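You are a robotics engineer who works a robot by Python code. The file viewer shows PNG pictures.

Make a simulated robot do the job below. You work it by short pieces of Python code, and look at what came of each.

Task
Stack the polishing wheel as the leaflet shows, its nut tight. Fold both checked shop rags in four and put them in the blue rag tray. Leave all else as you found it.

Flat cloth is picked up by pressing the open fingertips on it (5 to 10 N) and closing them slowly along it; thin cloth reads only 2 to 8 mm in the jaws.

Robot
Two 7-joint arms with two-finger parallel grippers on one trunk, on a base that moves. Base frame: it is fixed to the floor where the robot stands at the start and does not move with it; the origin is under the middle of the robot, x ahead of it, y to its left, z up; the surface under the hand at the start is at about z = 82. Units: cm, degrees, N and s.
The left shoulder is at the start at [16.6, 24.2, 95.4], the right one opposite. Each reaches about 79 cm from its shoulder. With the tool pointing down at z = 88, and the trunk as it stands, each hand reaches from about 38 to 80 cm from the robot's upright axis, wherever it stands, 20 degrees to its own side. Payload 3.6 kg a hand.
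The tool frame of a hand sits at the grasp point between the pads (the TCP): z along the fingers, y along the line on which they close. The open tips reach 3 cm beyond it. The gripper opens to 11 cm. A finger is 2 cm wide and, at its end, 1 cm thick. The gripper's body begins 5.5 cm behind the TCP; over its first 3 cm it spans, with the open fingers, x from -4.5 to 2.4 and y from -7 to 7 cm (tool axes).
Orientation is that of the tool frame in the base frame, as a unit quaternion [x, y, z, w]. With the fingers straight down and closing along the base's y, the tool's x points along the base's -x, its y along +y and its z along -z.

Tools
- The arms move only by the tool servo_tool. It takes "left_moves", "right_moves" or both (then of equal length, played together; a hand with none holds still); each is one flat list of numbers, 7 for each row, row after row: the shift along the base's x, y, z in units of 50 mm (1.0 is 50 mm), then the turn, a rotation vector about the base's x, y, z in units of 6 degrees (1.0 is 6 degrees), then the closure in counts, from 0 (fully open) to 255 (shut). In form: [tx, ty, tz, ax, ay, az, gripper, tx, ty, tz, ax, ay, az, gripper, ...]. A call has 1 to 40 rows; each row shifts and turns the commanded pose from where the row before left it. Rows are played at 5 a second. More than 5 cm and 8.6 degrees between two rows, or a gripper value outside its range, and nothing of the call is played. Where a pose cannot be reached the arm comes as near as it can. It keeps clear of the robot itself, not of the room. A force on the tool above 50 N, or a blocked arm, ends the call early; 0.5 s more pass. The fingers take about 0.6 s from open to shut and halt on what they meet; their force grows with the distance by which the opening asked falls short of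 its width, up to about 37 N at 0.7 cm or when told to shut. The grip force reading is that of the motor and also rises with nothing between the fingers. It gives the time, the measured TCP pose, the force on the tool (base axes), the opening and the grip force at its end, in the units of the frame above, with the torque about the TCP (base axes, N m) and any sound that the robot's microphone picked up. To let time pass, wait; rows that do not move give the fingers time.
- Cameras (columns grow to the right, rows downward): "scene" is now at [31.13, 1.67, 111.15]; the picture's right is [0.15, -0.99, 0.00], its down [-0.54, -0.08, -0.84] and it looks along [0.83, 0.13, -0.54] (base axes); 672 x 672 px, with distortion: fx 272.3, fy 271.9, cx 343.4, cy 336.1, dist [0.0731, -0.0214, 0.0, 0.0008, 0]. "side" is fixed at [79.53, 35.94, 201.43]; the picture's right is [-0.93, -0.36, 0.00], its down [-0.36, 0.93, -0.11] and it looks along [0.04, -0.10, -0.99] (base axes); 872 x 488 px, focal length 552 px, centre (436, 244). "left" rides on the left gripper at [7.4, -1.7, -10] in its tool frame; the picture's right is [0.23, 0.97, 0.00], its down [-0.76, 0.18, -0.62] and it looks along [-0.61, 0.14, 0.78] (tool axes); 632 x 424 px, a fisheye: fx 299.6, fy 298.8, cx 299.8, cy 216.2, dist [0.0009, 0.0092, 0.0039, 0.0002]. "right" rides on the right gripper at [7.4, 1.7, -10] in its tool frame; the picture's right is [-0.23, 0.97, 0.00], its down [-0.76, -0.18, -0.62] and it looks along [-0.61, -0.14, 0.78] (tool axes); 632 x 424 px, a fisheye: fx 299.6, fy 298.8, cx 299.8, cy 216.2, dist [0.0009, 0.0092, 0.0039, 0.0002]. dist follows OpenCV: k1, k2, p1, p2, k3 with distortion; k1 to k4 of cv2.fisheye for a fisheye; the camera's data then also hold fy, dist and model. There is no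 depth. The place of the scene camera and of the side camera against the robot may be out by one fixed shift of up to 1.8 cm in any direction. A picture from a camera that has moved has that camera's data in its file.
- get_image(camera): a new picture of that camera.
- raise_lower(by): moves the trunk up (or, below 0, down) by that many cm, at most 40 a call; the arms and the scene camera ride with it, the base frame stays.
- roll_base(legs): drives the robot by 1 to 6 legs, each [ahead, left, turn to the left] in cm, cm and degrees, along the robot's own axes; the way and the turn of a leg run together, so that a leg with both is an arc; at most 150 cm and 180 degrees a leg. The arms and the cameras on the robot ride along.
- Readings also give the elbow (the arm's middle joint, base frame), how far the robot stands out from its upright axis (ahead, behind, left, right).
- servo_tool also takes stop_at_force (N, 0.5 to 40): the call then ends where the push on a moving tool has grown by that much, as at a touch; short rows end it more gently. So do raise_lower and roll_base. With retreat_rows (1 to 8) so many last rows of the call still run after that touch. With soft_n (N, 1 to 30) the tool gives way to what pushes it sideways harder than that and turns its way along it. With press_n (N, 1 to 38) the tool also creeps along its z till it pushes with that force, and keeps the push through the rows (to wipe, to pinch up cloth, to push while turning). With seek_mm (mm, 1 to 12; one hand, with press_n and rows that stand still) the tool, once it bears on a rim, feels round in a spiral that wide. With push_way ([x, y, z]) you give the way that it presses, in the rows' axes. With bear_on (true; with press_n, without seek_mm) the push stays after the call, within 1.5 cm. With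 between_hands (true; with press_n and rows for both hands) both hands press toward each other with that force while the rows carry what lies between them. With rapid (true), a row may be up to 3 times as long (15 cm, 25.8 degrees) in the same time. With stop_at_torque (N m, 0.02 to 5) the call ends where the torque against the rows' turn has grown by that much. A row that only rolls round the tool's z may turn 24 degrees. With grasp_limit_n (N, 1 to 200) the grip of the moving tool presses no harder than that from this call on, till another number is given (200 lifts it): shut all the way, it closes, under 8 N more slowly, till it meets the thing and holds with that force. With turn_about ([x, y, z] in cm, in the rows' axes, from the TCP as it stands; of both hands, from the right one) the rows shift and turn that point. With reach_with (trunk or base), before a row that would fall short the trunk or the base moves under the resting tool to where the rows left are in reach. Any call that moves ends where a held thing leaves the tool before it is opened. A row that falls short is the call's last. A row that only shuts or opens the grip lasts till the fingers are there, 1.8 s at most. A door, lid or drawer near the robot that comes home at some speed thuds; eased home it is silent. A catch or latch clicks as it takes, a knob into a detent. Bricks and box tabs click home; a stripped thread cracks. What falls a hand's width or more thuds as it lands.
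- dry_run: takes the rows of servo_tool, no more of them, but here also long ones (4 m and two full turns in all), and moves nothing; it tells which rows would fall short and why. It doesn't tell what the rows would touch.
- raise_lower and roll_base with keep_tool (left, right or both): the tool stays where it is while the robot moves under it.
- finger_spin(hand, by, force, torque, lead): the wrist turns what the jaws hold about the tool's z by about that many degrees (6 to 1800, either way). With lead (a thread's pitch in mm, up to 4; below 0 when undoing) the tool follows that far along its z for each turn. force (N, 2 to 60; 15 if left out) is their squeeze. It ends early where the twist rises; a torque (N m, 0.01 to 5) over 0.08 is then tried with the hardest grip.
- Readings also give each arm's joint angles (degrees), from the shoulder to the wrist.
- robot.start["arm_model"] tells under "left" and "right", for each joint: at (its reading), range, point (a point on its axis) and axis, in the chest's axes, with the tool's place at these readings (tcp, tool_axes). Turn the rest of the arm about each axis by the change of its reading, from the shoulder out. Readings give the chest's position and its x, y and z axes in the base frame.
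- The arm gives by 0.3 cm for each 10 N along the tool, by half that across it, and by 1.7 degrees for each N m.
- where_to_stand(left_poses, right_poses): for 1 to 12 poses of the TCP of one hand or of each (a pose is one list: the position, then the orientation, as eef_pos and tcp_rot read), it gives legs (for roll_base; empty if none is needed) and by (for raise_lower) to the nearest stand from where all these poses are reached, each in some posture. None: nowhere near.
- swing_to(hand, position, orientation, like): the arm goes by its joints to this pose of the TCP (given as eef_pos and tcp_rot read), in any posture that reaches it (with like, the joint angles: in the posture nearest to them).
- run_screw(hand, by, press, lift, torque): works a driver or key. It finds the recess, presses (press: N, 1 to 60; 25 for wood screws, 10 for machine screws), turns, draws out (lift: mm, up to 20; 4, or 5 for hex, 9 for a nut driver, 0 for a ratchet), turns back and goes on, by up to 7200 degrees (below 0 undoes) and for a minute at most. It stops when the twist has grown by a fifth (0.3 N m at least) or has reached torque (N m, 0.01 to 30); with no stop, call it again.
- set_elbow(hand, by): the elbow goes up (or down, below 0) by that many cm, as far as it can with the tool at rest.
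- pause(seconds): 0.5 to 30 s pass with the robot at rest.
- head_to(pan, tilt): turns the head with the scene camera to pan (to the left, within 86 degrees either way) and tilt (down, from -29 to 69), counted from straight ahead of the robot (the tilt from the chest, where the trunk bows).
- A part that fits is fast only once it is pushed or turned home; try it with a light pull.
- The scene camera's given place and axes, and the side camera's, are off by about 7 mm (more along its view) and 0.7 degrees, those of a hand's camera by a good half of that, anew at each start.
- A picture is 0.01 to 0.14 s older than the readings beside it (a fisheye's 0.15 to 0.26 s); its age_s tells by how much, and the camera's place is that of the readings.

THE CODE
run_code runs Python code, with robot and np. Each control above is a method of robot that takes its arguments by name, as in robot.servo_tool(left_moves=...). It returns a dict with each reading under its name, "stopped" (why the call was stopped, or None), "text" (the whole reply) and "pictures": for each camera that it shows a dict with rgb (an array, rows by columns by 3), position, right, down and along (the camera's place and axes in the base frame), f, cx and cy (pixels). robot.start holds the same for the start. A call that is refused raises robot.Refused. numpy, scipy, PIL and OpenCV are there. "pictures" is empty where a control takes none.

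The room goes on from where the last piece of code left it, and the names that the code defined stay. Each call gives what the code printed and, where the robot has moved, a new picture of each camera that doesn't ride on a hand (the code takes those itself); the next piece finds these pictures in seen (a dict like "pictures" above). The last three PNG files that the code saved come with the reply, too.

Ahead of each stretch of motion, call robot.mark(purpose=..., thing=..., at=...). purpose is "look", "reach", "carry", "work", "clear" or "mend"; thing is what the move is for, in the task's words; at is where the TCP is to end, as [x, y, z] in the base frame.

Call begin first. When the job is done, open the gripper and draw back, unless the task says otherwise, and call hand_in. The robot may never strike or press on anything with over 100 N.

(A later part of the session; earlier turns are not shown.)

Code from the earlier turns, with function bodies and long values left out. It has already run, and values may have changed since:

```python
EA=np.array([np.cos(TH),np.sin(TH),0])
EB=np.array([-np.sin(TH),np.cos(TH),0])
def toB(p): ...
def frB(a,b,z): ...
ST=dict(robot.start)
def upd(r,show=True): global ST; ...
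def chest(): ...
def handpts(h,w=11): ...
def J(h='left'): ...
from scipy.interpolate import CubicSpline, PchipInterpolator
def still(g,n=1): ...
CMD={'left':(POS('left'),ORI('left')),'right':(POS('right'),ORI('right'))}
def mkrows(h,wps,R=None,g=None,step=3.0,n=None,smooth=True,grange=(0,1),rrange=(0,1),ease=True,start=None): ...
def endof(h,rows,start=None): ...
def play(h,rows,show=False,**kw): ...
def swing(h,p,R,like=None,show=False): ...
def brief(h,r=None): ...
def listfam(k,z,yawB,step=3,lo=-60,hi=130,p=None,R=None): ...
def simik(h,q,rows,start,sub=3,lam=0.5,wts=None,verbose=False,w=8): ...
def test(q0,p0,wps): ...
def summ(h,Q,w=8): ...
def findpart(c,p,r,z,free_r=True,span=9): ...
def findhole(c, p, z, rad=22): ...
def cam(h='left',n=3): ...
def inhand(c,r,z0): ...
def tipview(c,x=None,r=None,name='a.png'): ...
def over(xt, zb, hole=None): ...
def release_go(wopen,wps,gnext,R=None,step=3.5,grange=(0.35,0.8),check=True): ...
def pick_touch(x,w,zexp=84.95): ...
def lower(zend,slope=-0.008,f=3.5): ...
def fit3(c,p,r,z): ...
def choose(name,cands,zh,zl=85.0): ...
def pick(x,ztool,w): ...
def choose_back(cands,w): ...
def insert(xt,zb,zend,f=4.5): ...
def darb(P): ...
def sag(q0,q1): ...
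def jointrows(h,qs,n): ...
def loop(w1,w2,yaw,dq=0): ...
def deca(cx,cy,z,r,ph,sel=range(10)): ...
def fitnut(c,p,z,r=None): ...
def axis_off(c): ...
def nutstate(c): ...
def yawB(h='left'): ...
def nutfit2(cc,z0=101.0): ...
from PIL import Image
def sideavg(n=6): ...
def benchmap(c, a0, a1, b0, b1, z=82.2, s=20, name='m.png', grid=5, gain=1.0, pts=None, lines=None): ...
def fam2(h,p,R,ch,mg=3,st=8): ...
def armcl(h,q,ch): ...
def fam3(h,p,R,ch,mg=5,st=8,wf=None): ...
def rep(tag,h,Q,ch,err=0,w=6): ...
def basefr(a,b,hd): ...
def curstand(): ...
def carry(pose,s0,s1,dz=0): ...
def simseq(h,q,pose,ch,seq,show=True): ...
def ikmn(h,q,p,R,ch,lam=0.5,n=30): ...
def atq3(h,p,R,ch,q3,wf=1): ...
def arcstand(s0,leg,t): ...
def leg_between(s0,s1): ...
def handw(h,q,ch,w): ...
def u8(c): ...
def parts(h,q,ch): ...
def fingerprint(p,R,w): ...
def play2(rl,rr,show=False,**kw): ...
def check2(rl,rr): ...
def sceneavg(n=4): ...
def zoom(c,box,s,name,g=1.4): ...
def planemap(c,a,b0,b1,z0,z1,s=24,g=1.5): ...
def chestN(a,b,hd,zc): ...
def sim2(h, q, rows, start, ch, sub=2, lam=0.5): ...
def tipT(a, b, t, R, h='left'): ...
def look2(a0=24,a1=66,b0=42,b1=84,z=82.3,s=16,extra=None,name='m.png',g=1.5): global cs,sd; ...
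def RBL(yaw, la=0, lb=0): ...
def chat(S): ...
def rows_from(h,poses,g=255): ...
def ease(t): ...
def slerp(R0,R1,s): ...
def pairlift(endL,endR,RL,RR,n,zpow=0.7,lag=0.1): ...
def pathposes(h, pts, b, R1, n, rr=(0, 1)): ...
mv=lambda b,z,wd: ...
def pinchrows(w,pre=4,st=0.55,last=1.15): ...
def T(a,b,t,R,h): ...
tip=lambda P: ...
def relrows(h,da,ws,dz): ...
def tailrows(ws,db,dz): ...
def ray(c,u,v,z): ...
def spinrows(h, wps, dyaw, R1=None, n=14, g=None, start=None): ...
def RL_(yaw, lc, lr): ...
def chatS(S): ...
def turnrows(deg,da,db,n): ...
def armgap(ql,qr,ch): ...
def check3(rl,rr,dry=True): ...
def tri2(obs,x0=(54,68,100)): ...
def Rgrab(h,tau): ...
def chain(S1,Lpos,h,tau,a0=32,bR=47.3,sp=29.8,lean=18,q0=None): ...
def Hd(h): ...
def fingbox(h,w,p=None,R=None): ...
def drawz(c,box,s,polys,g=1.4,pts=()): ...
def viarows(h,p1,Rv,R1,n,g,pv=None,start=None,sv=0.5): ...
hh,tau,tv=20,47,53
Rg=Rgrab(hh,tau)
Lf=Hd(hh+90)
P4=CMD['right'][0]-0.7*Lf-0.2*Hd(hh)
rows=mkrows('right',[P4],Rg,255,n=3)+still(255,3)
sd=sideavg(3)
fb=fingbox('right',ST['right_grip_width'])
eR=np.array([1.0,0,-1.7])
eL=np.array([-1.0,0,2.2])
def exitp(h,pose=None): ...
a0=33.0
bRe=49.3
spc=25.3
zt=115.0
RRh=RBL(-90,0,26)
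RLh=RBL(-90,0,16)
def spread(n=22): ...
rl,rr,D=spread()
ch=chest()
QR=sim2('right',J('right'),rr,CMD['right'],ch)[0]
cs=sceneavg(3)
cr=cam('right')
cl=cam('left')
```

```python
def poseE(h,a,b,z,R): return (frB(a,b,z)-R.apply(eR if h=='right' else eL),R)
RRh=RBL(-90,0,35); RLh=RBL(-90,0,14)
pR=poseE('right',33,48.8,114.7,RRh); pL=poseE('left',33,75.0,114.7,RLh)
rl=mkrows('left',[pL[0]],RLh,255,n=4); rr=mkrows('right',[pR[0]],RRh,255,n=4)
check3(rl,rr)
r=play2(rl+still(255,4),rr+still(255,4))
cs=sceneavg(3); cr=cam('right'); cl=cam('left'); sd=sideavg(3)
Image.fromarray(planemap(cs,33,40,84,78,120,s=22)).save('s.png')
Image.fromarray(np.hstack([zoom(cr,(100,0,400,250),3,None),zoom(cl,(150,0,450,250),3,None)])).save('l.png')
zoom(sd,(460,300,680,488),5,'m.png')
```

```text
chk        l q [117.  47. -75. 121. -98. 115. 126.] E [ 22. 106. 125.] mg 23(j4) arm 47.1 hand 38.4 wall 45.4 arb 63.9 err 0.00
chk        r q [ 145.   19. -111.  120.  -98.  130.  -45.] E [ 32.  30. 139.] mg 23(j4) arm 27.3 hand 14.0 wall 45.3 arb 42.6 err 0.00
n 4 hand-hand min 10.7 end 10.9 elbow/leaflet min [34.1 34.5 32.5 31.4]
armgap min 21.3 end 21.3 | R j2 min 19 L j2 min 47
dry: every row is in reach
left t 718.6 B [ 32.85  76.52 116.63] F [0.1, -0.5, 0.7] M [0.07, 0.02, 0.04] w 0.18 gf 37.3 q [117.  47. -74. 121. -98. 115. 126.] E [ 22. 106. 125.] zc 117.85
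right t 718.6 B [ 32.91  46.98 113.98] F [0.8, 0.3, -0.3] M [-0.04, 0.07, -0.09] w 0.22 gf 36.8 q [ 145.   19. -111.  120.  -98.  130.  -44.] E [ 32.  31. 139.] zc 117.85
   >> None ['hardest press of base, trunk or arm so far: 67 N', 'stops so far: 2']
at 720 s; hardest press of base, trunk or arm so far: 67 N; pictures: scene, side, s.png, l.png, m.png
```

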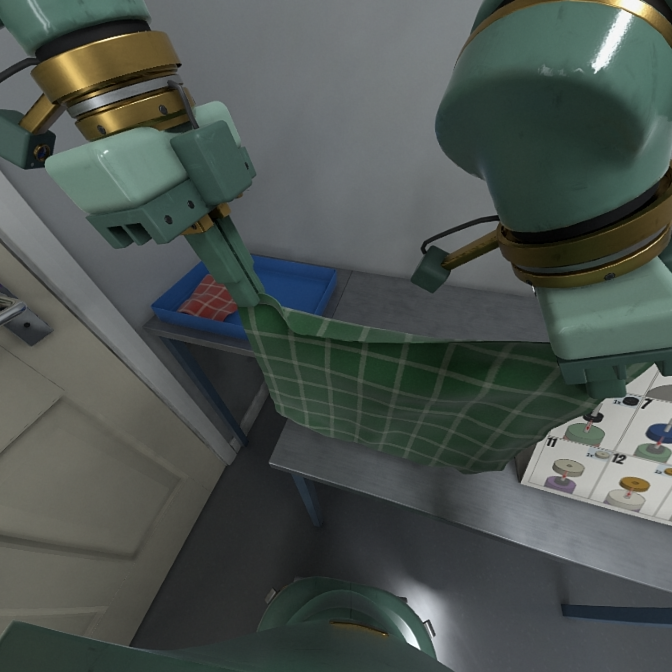

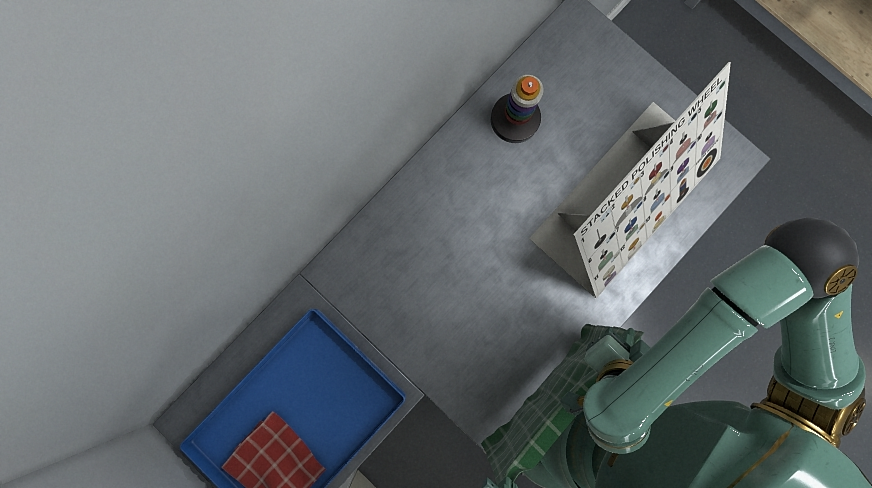

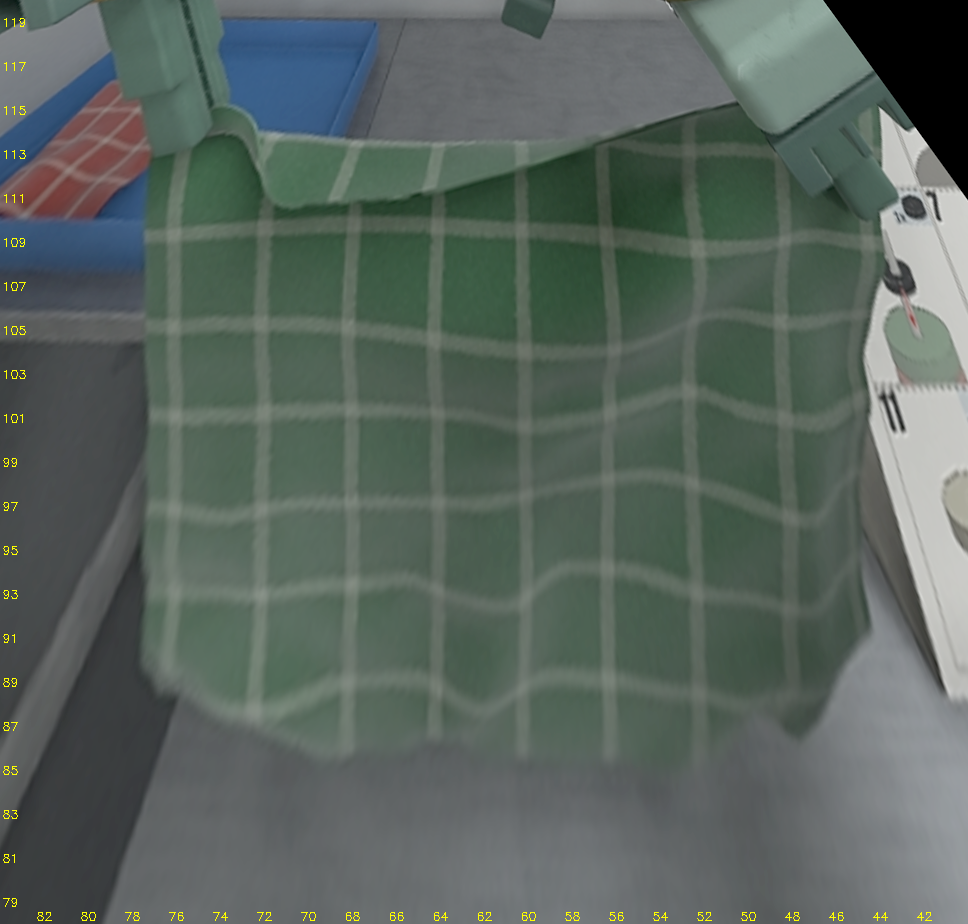

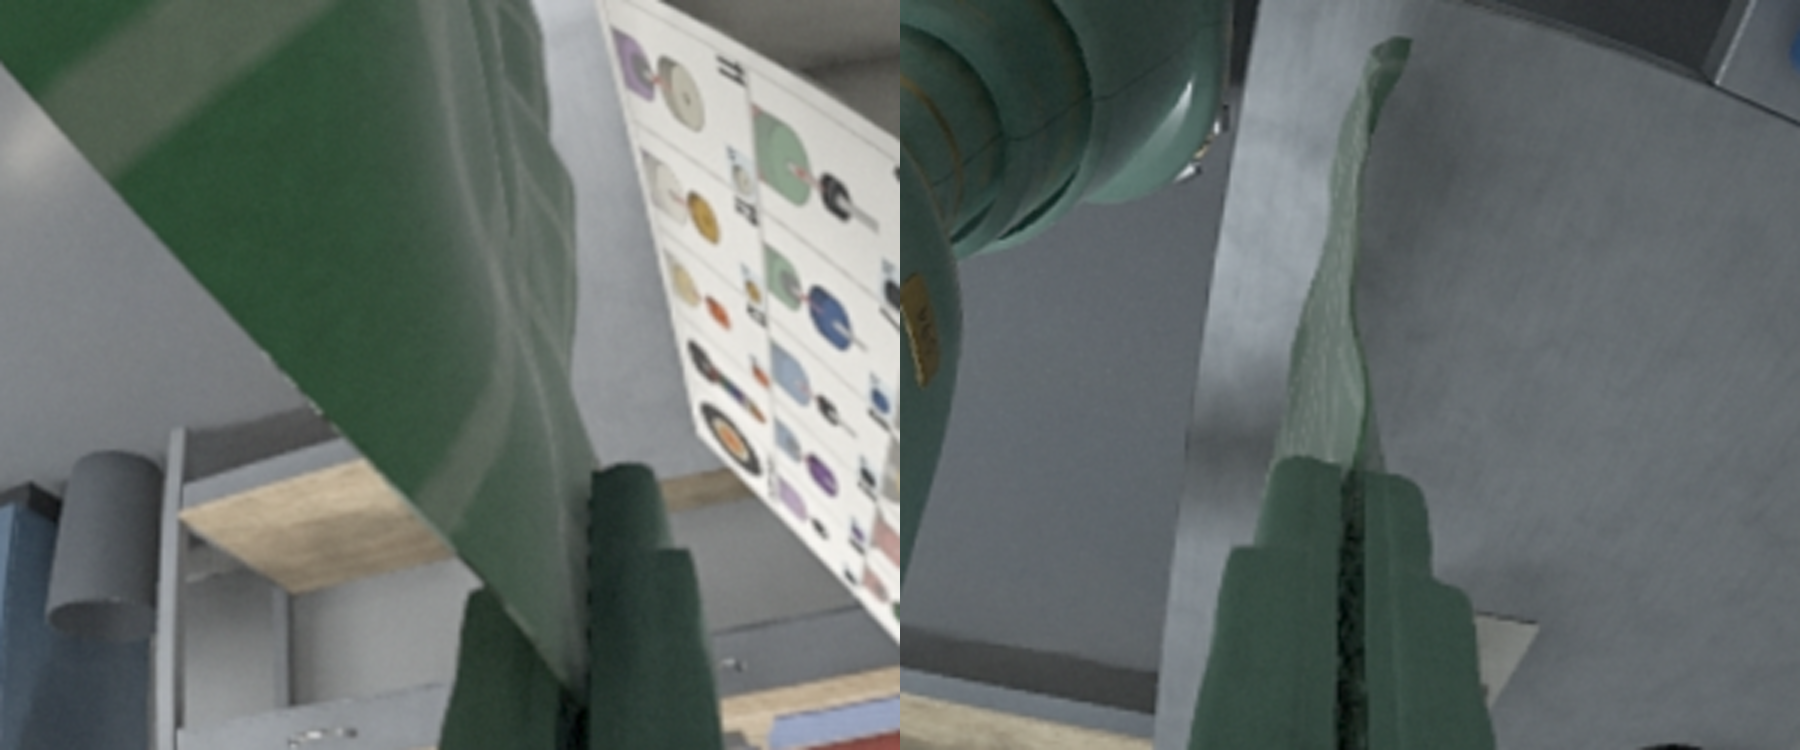

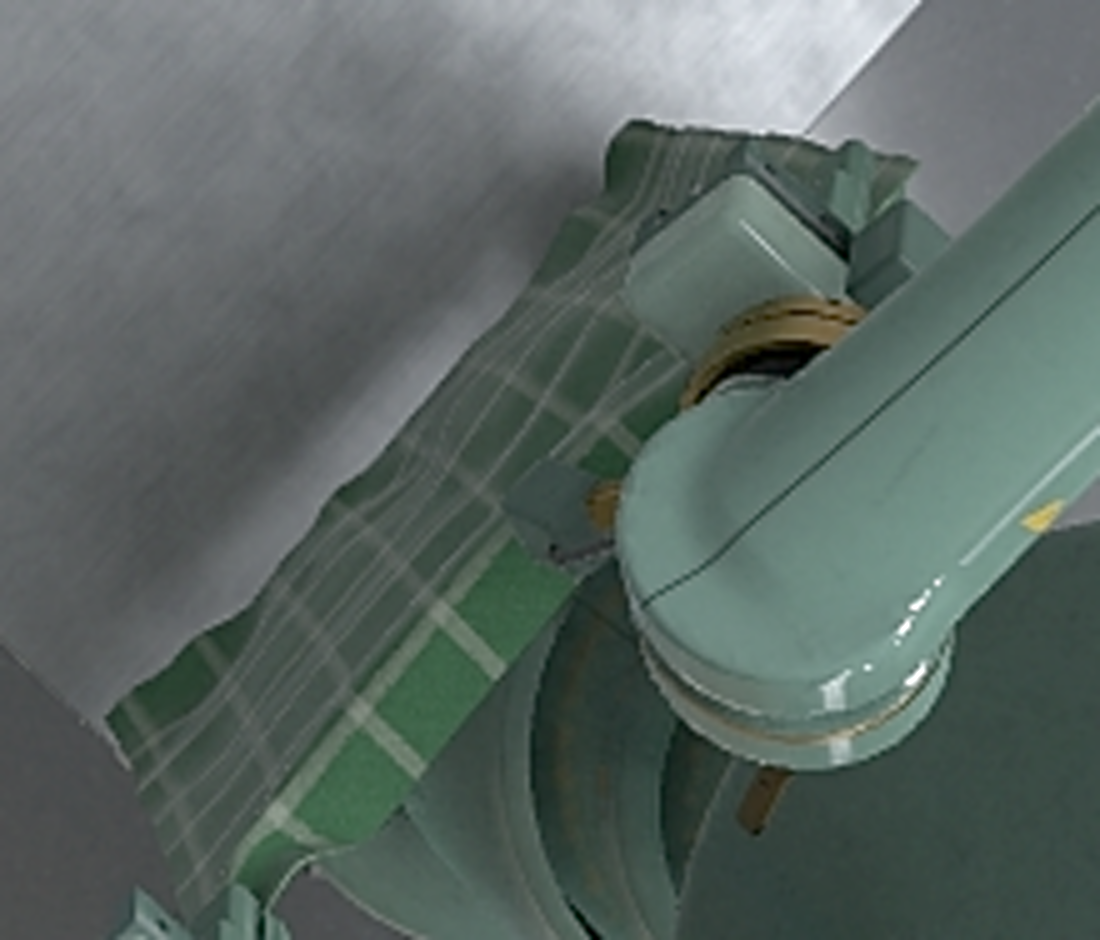

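```python
def dpath(pts,n):
    P=np.array([[0,0,0]]+[list(p) for p in pts],float); d=np.r_[0,np.cumsum(np.linalg.norm(np.diff(P,axis=0),axis=1))]
    f=PchipInterpolator(d/d[-1],P); X=f([ease(i/n) for i in range(n+1)])
    return [x[0]*np.array(EA)+x[1]*np.array(EB)+np.array([0,0,x[2]]) for x in X]
def pairpath(pts,n,dRl=None,dRr=None,rrange=(0,1),piv=None):
    # both hands follow the same offsets (a,b,z); optional extra turns about the pivots (tool frame)
    X=dpath(pts,n); out=[]
    for h,dR in(('left',dRl),('right',dRr)):
        p0,R0=CMD[h]; e=np.array([0,0,3.]) if piv is None else piv[h]; x0=p0+R0.apply(e); PP=[]
        for i in range(1,n+1):
            s=np.clip((ease(i/n)-rrange[0])/(rrange[1]-rrange[0]),0,1)
            R=R0 if dR is None else slerp(R0,dR,s); PP.append((x0+X[i]-R.apply(e),R))
        out.append(rows_from(h,PP))
    return out
t0=31.1
pts=[(0.2,0,28.2-t0),(1.2,0,26.2-t0),(3.8,0,24.6-t0),(8.5,0,22.9-t0),(14.3,0,20-t0),(19.8,0,16.5-t0),(24.5,0,13.2-t0)]
rl,rr=pairpath(pts,22); check3(rl,rr)
```

```text
chk        l q [  99.   21.  -90.   62. -108.   98.   94.] E [ 32.  95. 117.] mg 20(j4) arm 37.8 hand 34.7 wall 20.9 arb 52.1 err 0.00
chk        r q [ 110.    7. -124.   64. -123.  118.  -72.] E [ 40.  37. 122.] mg 21(j3) arm 7.8 hand 5.7 wall 20.9 arb 23.6 err 0.00
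n 22 hand-hand min 10.9 end 10.9 elbow/leaflet min [17.1 17.1 12.3 12. ]
armgap min 21.2 end 21.2 | R j2 min 7 L j2 min 21
dry: every row is in reach
at 720 s; hardest press of base, trunk or arm so far: 67 N; pictures: scene, side
```

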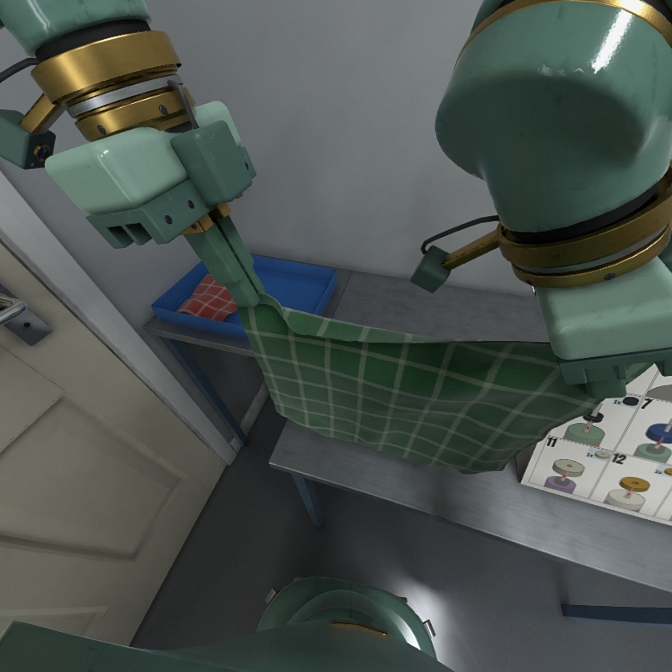

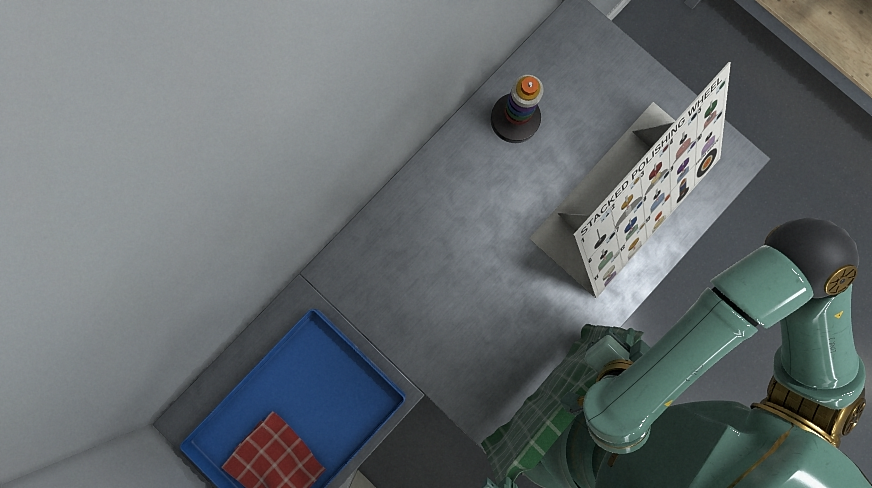

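```python
robot.mark(purpose='work',thing='green rag, first fold',at=list(endof('right',rr)[0]))
r=play2(rl+still(255,1),rr+still(255,1)); print(parts('right',J('right'),chest()))
look2(28,66,40,82,s=18)
zoom(cs,(250,250,560,480),4,'s.png')
```

```text
left t 724.5 B [57.33 76.54 98.74] F [0.3, -0.5, 1.0] M [0.08, 0.04, 0.03] w 0.18 gf 37.1 q [  98.   21.  -90.   63. -109.   98.   94.] E [ 32.  95. 117.] zc 117.96
right t 724.5 B [57.41 47.   96.03] F [0.6, 0.2, -0.4] M [-0.04, 0.05, -0.08] w 0.22 gf 37.1 q [ 112.    6. -130.   64. -116.  113.  -69.] E [ 40.  38. 123.] zc 117.96
   >> None ['hardest press of base, trunk or arm so far: 67 N', 'stops so far: 2']
[18.2 18.2 13.4 13. ]
at 725 s; hardest press of base, trunk or arm so far: 67 N; pictures: scene, side, m.png, s.png
```

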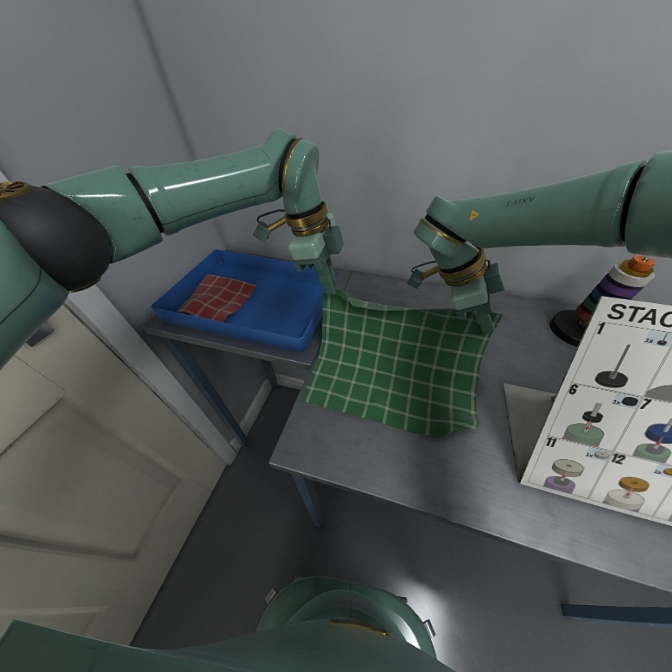

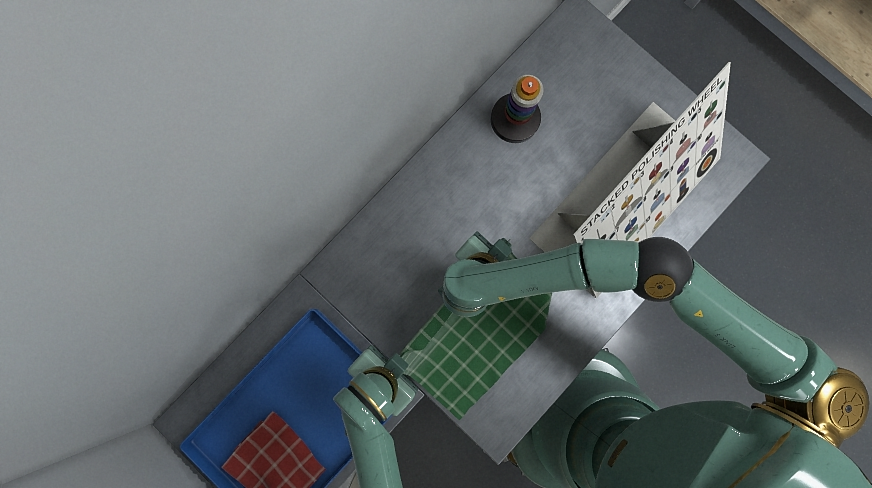

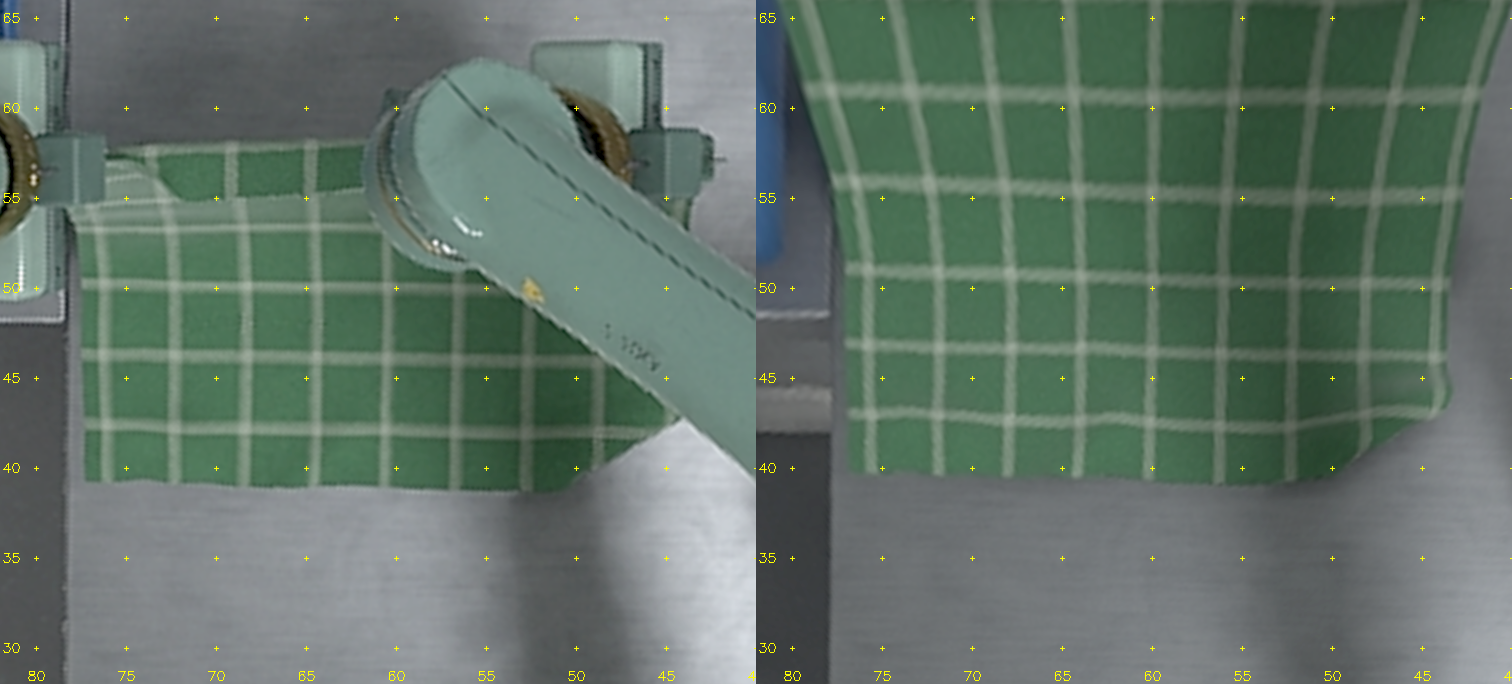

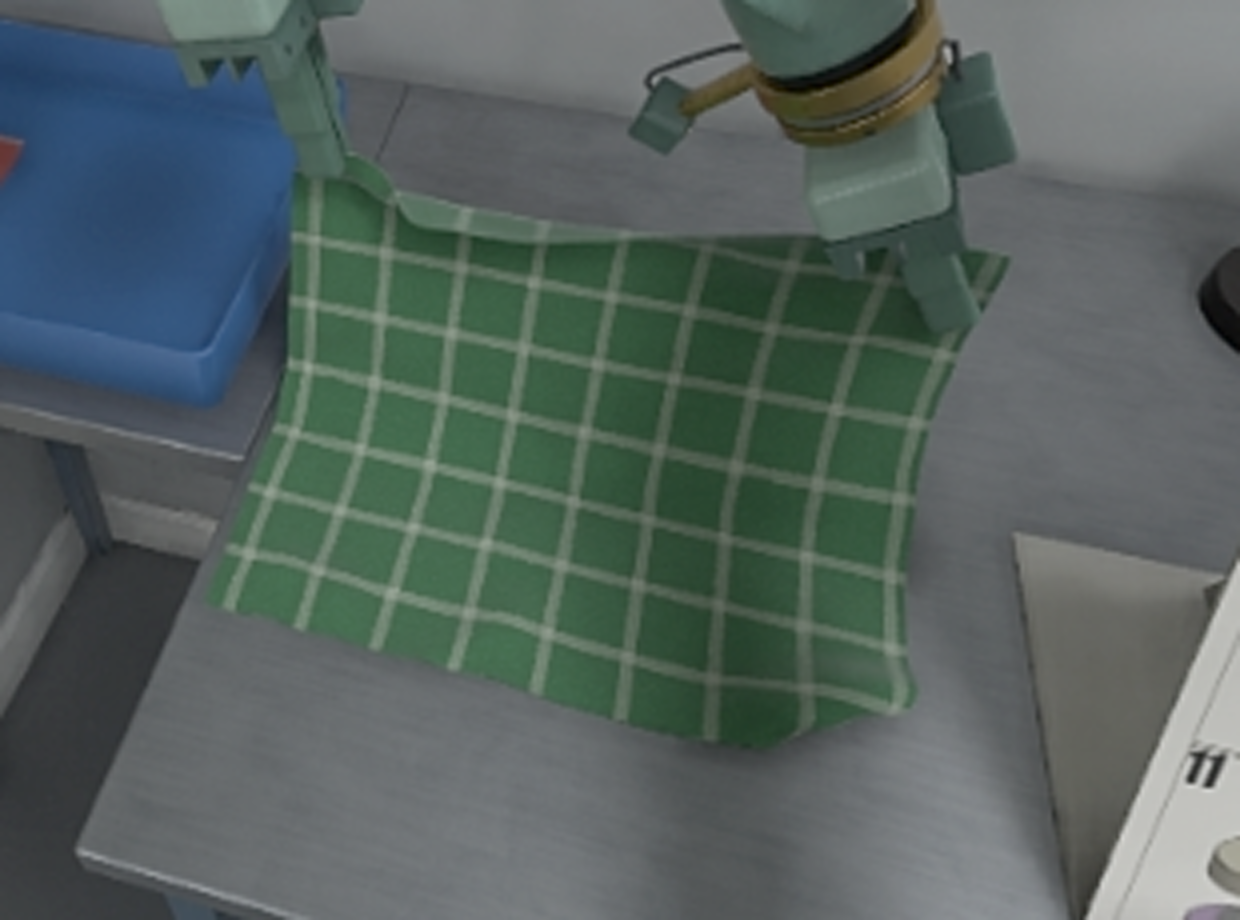

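```python
rl,rr=pairpath([(3.5,0,-0.3)],4); check3(rl,rr)
g=np.min([parts('right',q,chest()) for q in sim2('right',J('right'),rr,CMD['right'],chest())[0]],0)
assert g[1]>10 and g[2]>9
r=play2(rl+still(255,1),rr+still(255,1)); print(parts('right',J('right'),chest()))
look2(32,66,40,82,s=18)
zoom(cs,(400,360,510,450),10,'s.png')
```

```text
chk        l q [  98.   12.  -91.   43. -108.  100.   83.] E [ 33.  90. 117.] mg 35(j2) arm 38.0 hand 35.4 wall 17.4 arb 51.2 err 0.00
chk        r q [ 106.    2. -126.   48. -123.  117.  -81.] E [ 40.  40. 120.] mg 18(j3) arm 7.2 hand 10.1 wall 17.3 arb 22.2 err 0.00
n 4 hand-hand min 10.9 end 10.9 elbow/leaflet min [15.6 15.6 11.7 11.7]
armgap min 21.2 end 21.2 | R j2 min 2 L j2 min 12
dry: every row is in reach
left t 727.0 B [60.98 76.56 98.48] F [0.3, -0.6, 1.2] M [0.08, 0.04, 0.04] w 0.18 gf 37.1 q [  98.   12.  -91.   44. -108.  100.   83.] E [ 33.  90. 117.] zc 117.91
right t 727.0 B [60.87 46.92 95.73] F [0.7, 0.3, -0.3] M [-0.03, 0.05, -0.08] w 0.22 gf 37.2 q [ 108.    2. -129.   49. -119.  115.  -80.] E [ 40.  40. 120.] zc 117.91
   >> None ['hardest press of base, trunk or arm so far: 67 N', 'stops so far: 2']
[16.1 16.1 12.2 12.2]
at 727 s; hardest press of base, trunk or arm so far: 67 N; pictures: scene, side, m.png, s.png
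```

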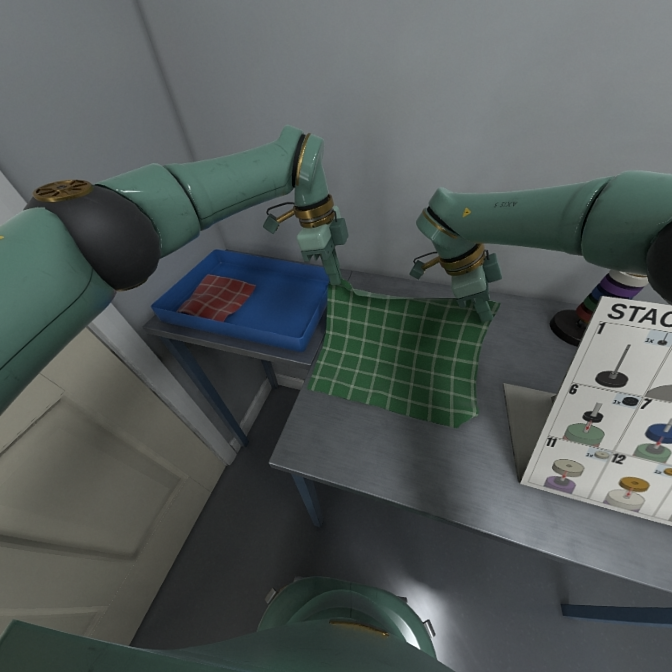

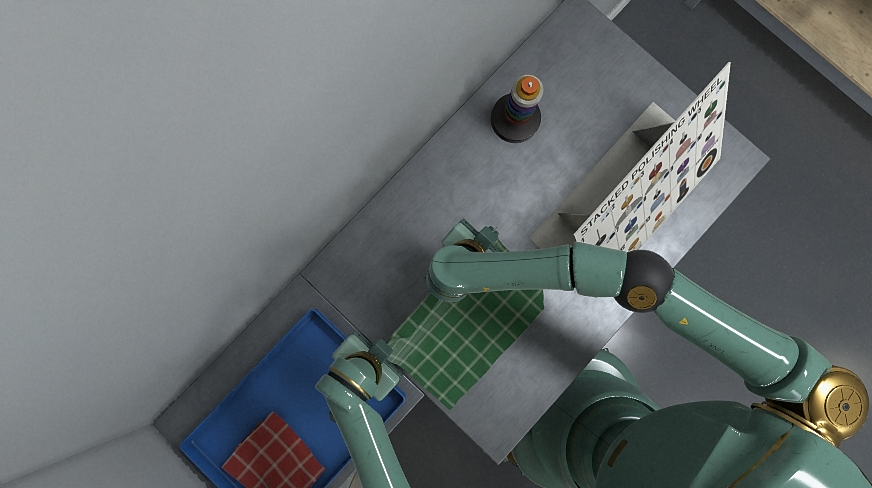

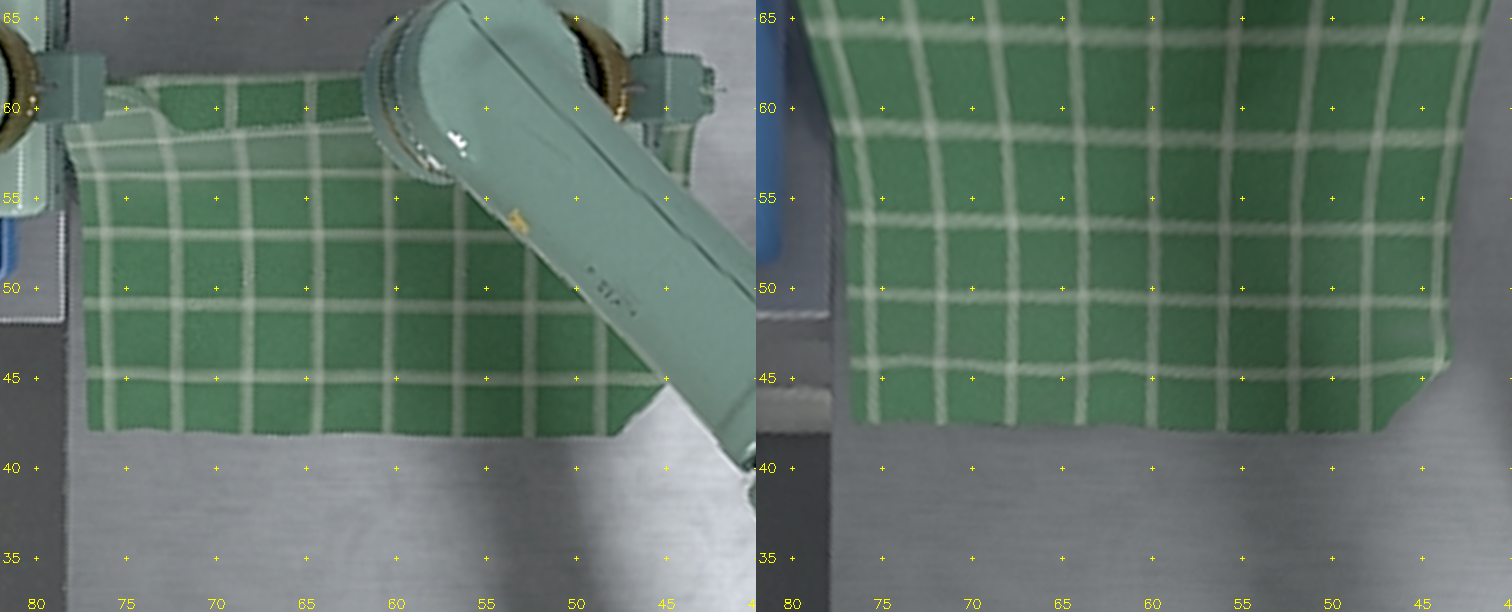

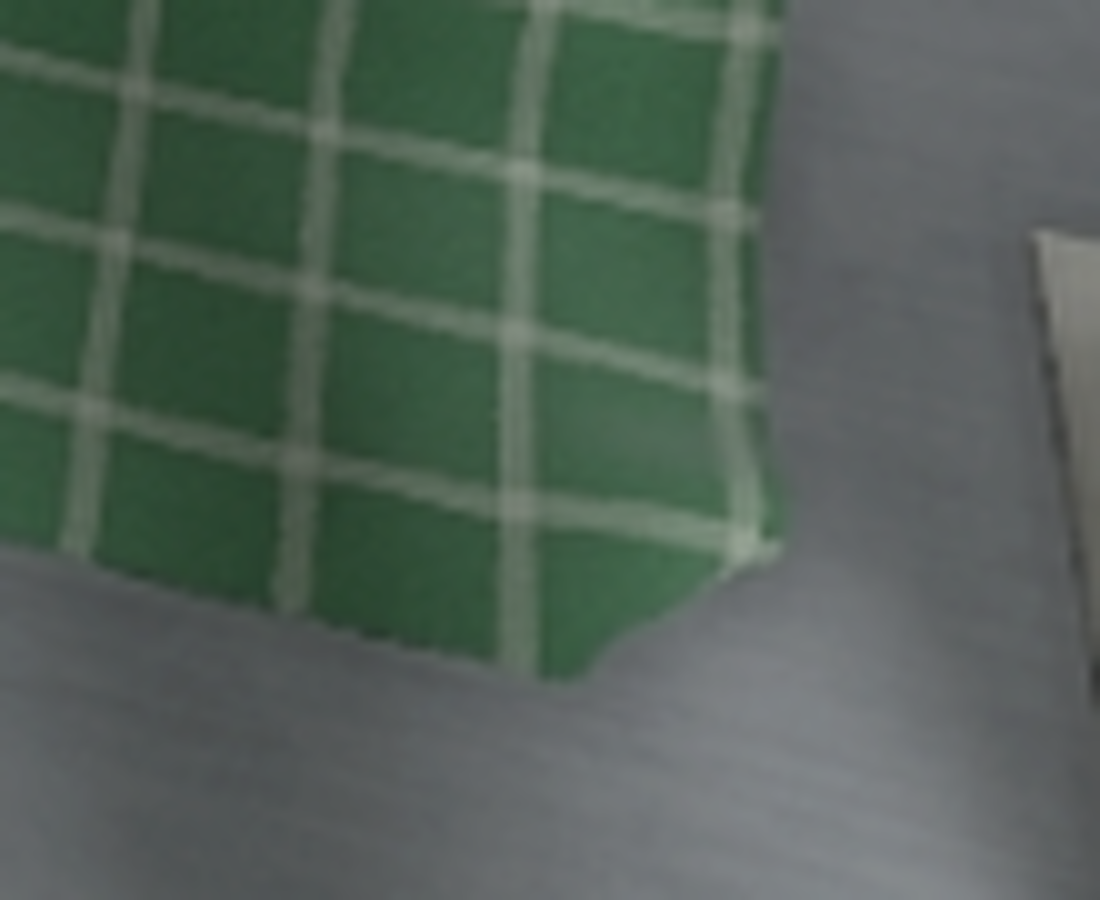

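```python
RL2=RBL(-90,-14,14); RR2=RBL(-90,-14,35)
rl,rr=pairpath([(4.0,0,-0.2)],5,RL2,RR2); check3(rl,rr)
g=np.min([parts('right',q,chest()) for q in sim2('right',J('right'),rr,CMD['right'],chest())[0]],0)
assert g[1]>10 and g[2]>9
r=play2(rl+still(255,1),rr+still(255,1)); print(parts('right',J('right'),chest()))
look2(36,70,40,82,s=18)
zoom(cs,(280,240,540,450),5,'s.png')
```

```text
chk        l q [  96.   15.  -87.   51. -112.   84.   93.] E [ 33.  92. 116.] mg 35(j2) arm 38.1 hand 36.1 wall 15.5 arb 50.9 err 0.00
chk        r q [ 105.    5. -122.   53. -132.  108.  -69.] E [ 40.  39. 120.] mg 20(j3) arm 6.2 hand 11.5 wall 15.3 arb 21.4 err 0.00
n 5 hand-hand min 10.7 end 10.7 elbow/leaflet min [15.2 15.2 10.7 10.7]
armgap min 21.3 end 21.5 | R j2 min 2 L j2 min 12
dry: every row is in reach
left t 728.6 B [64.2  76.49 98.24] F [0.2, -0.5, 0.9] M [0.08, 0.11, 0.02] w 0.18 gf 37.5 q [  96.   16.  -87.   51. -112.   84.   93.] E [ 33.  92. 116.] zc 117.91
right t 728.6 B [64.2  46.9  95.45] F [0.6, 0.3, -0.1] M [0.0, 0.1, -0.07] w 0.22 gf 37.1 q [ 107.    3. -128.   53. -125.  104.  -67.] E [ 40.  39. 121.] zc 117.91
   >> None ['hardest press of base, trunk or arm so far: 67 N', 'stops so far: 2']
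[15.9 15.9 11.6 11.5]
at 729 s; hardest press of base, trunk or arm so far: 67 N; pictures: scene, side, m.png, s.png
```

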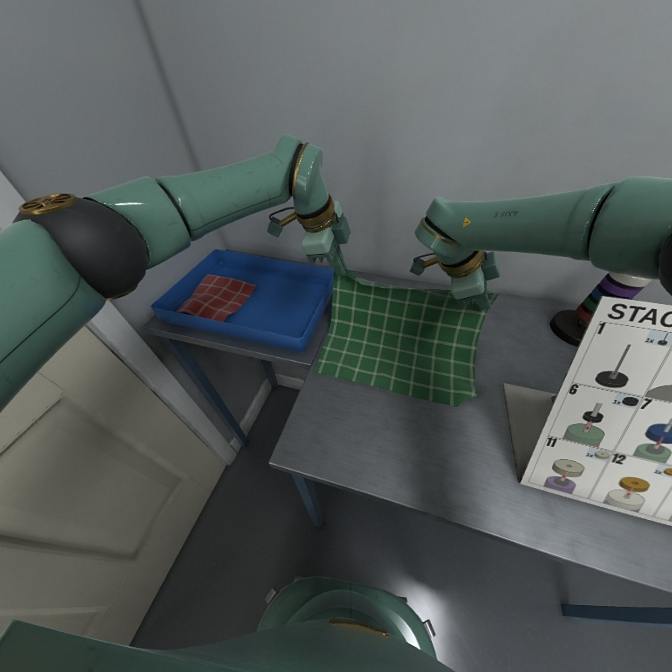

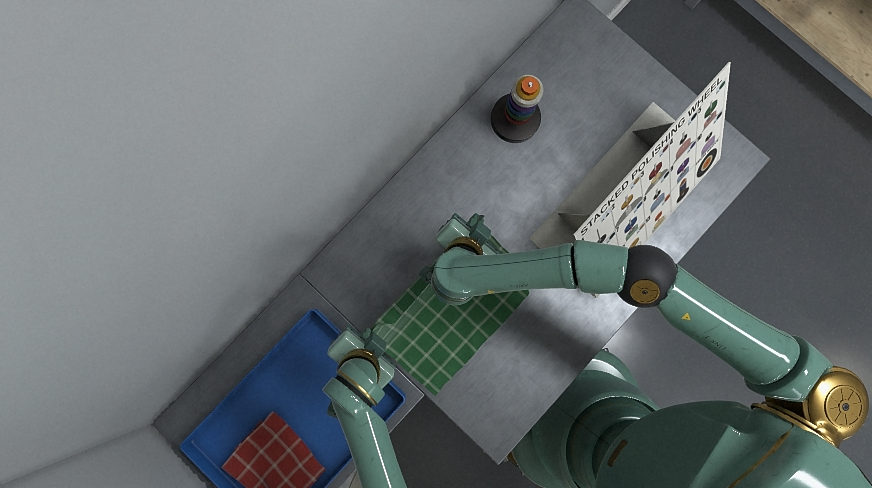

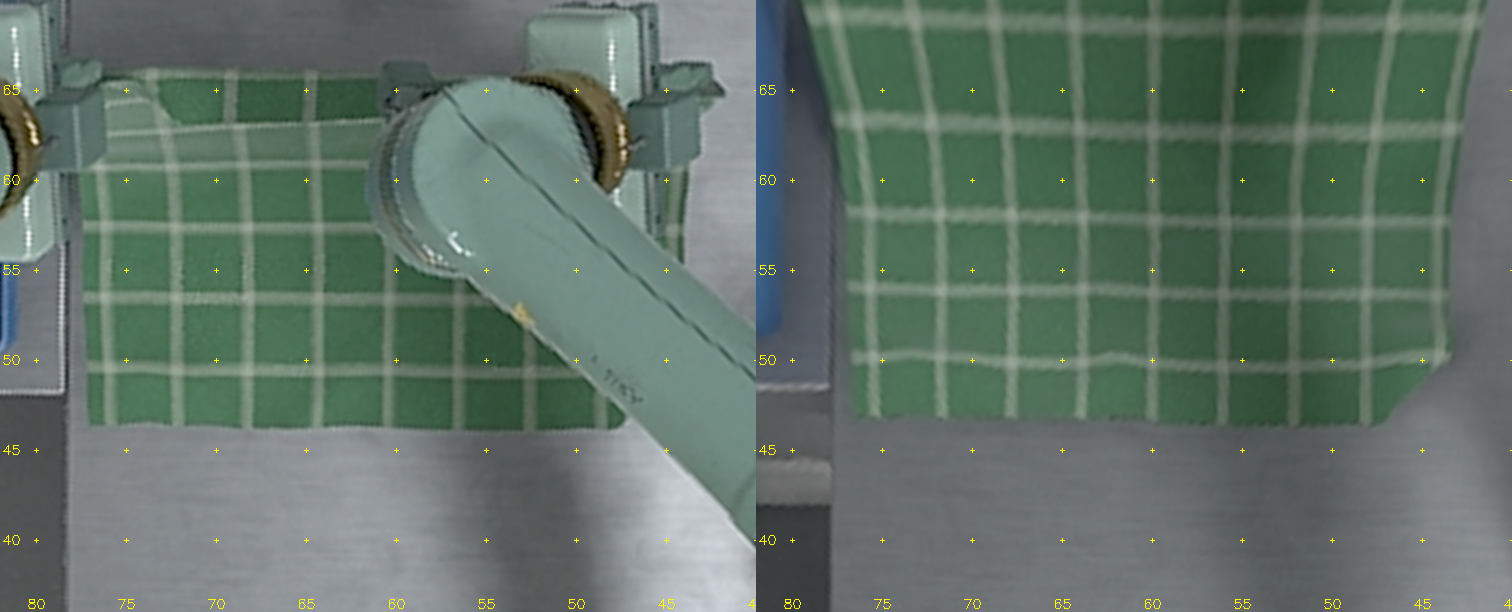

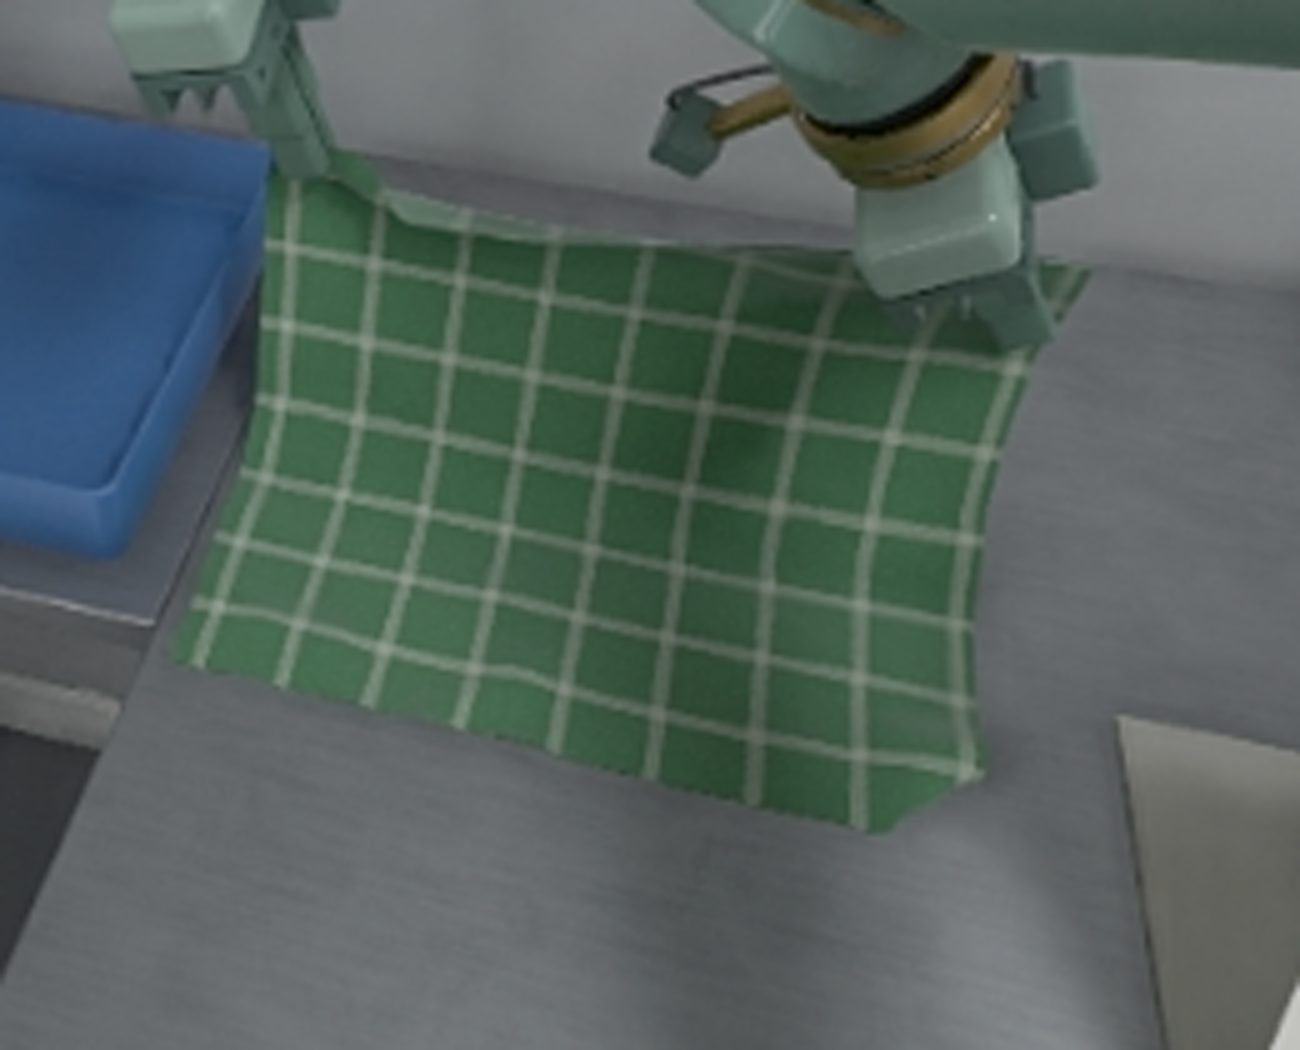

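```python
def tipB(h): return toB(tip(CMD[h]))-[0,0,81.9+(0.35 if h=='right' else 0)]
print(tipB('left'),tipB('right'))
def tippath(h,pts,R1,n,rr=(0,1),us=None):
    p0,R0=CMD[h]; P=np.array([tipB(h)]+[list(p) for p in pts],float)
    us=np.linspace(0,1,len(P)) if us is None else us; f=PchipInterpolator(us,P); out=[]
    for i in range(1,n+1):
        s=ease(i/n); R=slerp(R0,R1,np.clip((s-rr[0])/(rr[1]-rr[0]),0,1)); x=f(s); out.append((tipT(x[0],x[1],x[2],R,h),R))
    return out
bl,br=tipB('left')[1],tipB('right')[1]
RL3=RBL(-90,-27,14); RR3=RBL(-90,-26,31)
us=[0,0.22,0.45,0.72,1]
PLp=tippath('left',[(61.3,bl,11.6),(57.6,bl-0.1,9.0),(53.6,bl-0.2,5.9),(50.0,bl-0.3,3.2)],RL3,16,us=us)
PRp=tippath('right',[(61.9,br,9.1),(59.0,br+0.05,7.0),(55.8,br+0.15,4.7),(52.9,br+0.25,2.8)],RR3,16,us=us)
rl=rows_from('left',PLp); rr=rows_from('right',PRp)
for e in (eR,np.array([1,0,3.])):
    print(np.round([np.linalg.norm(exitp('left',a)-(b[0]+b[1].apply(e))) for a,b in [(CMD['left'],CMD['right'])]+list(zip(PLp,PRp))[1::2]],1))
check3(rl,rr)
for h,PP in(('left',PLp),('right',PRp)): print(h,'lowest',(handpts(h,0.2)@PP[-1][1].as_matrix().T+PP[-1][0])[:,2].min()-81.9,(handpts(h,4)@PP[-1][1].as_matrix().T+PP[-1][0])[:,2].min()-81.9)
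```

```text
[65.   75.78 13.38] [65.   45.29 10.77]
[26.2 26.3 26.3 26.3 26.2 26.1 26.1 26.1 26.1]
[29.1 29.1 29.1 29.1 28.9 28.8 28.7 28.6 28.5]
chk        l q [  80.   42.  -91.  109. -147.   68.  141.] E [ 24. 104. 109.] mg 17(j5) arm 36.2 hand 34.5 wall 16.2 arb 51.0 err 0.00
chk        r q [ 101.   17. -123.   98. -153.  110.  -30.] E [ 40.  32. 117.] mg 11(j5) arm 3.5 hand 8.5 wall 15.9 arb 21.5 err 0.00
n 16 hand-hand min 10.6 end 10.6 elbow/leaflet min [13.6 13.6  8.   7.8]
armgap min 21.5 end 22.8 | R j2 min 5 L j2 min 17
dry: every row is in reach
left lowest 2.2029570761896053 1.349062218235133
right lowest 1.9439053350958773 1.151603786608348
at 729 s; hardest press of base, trunk or arm so far: 67 N; pictures: scene, side
```

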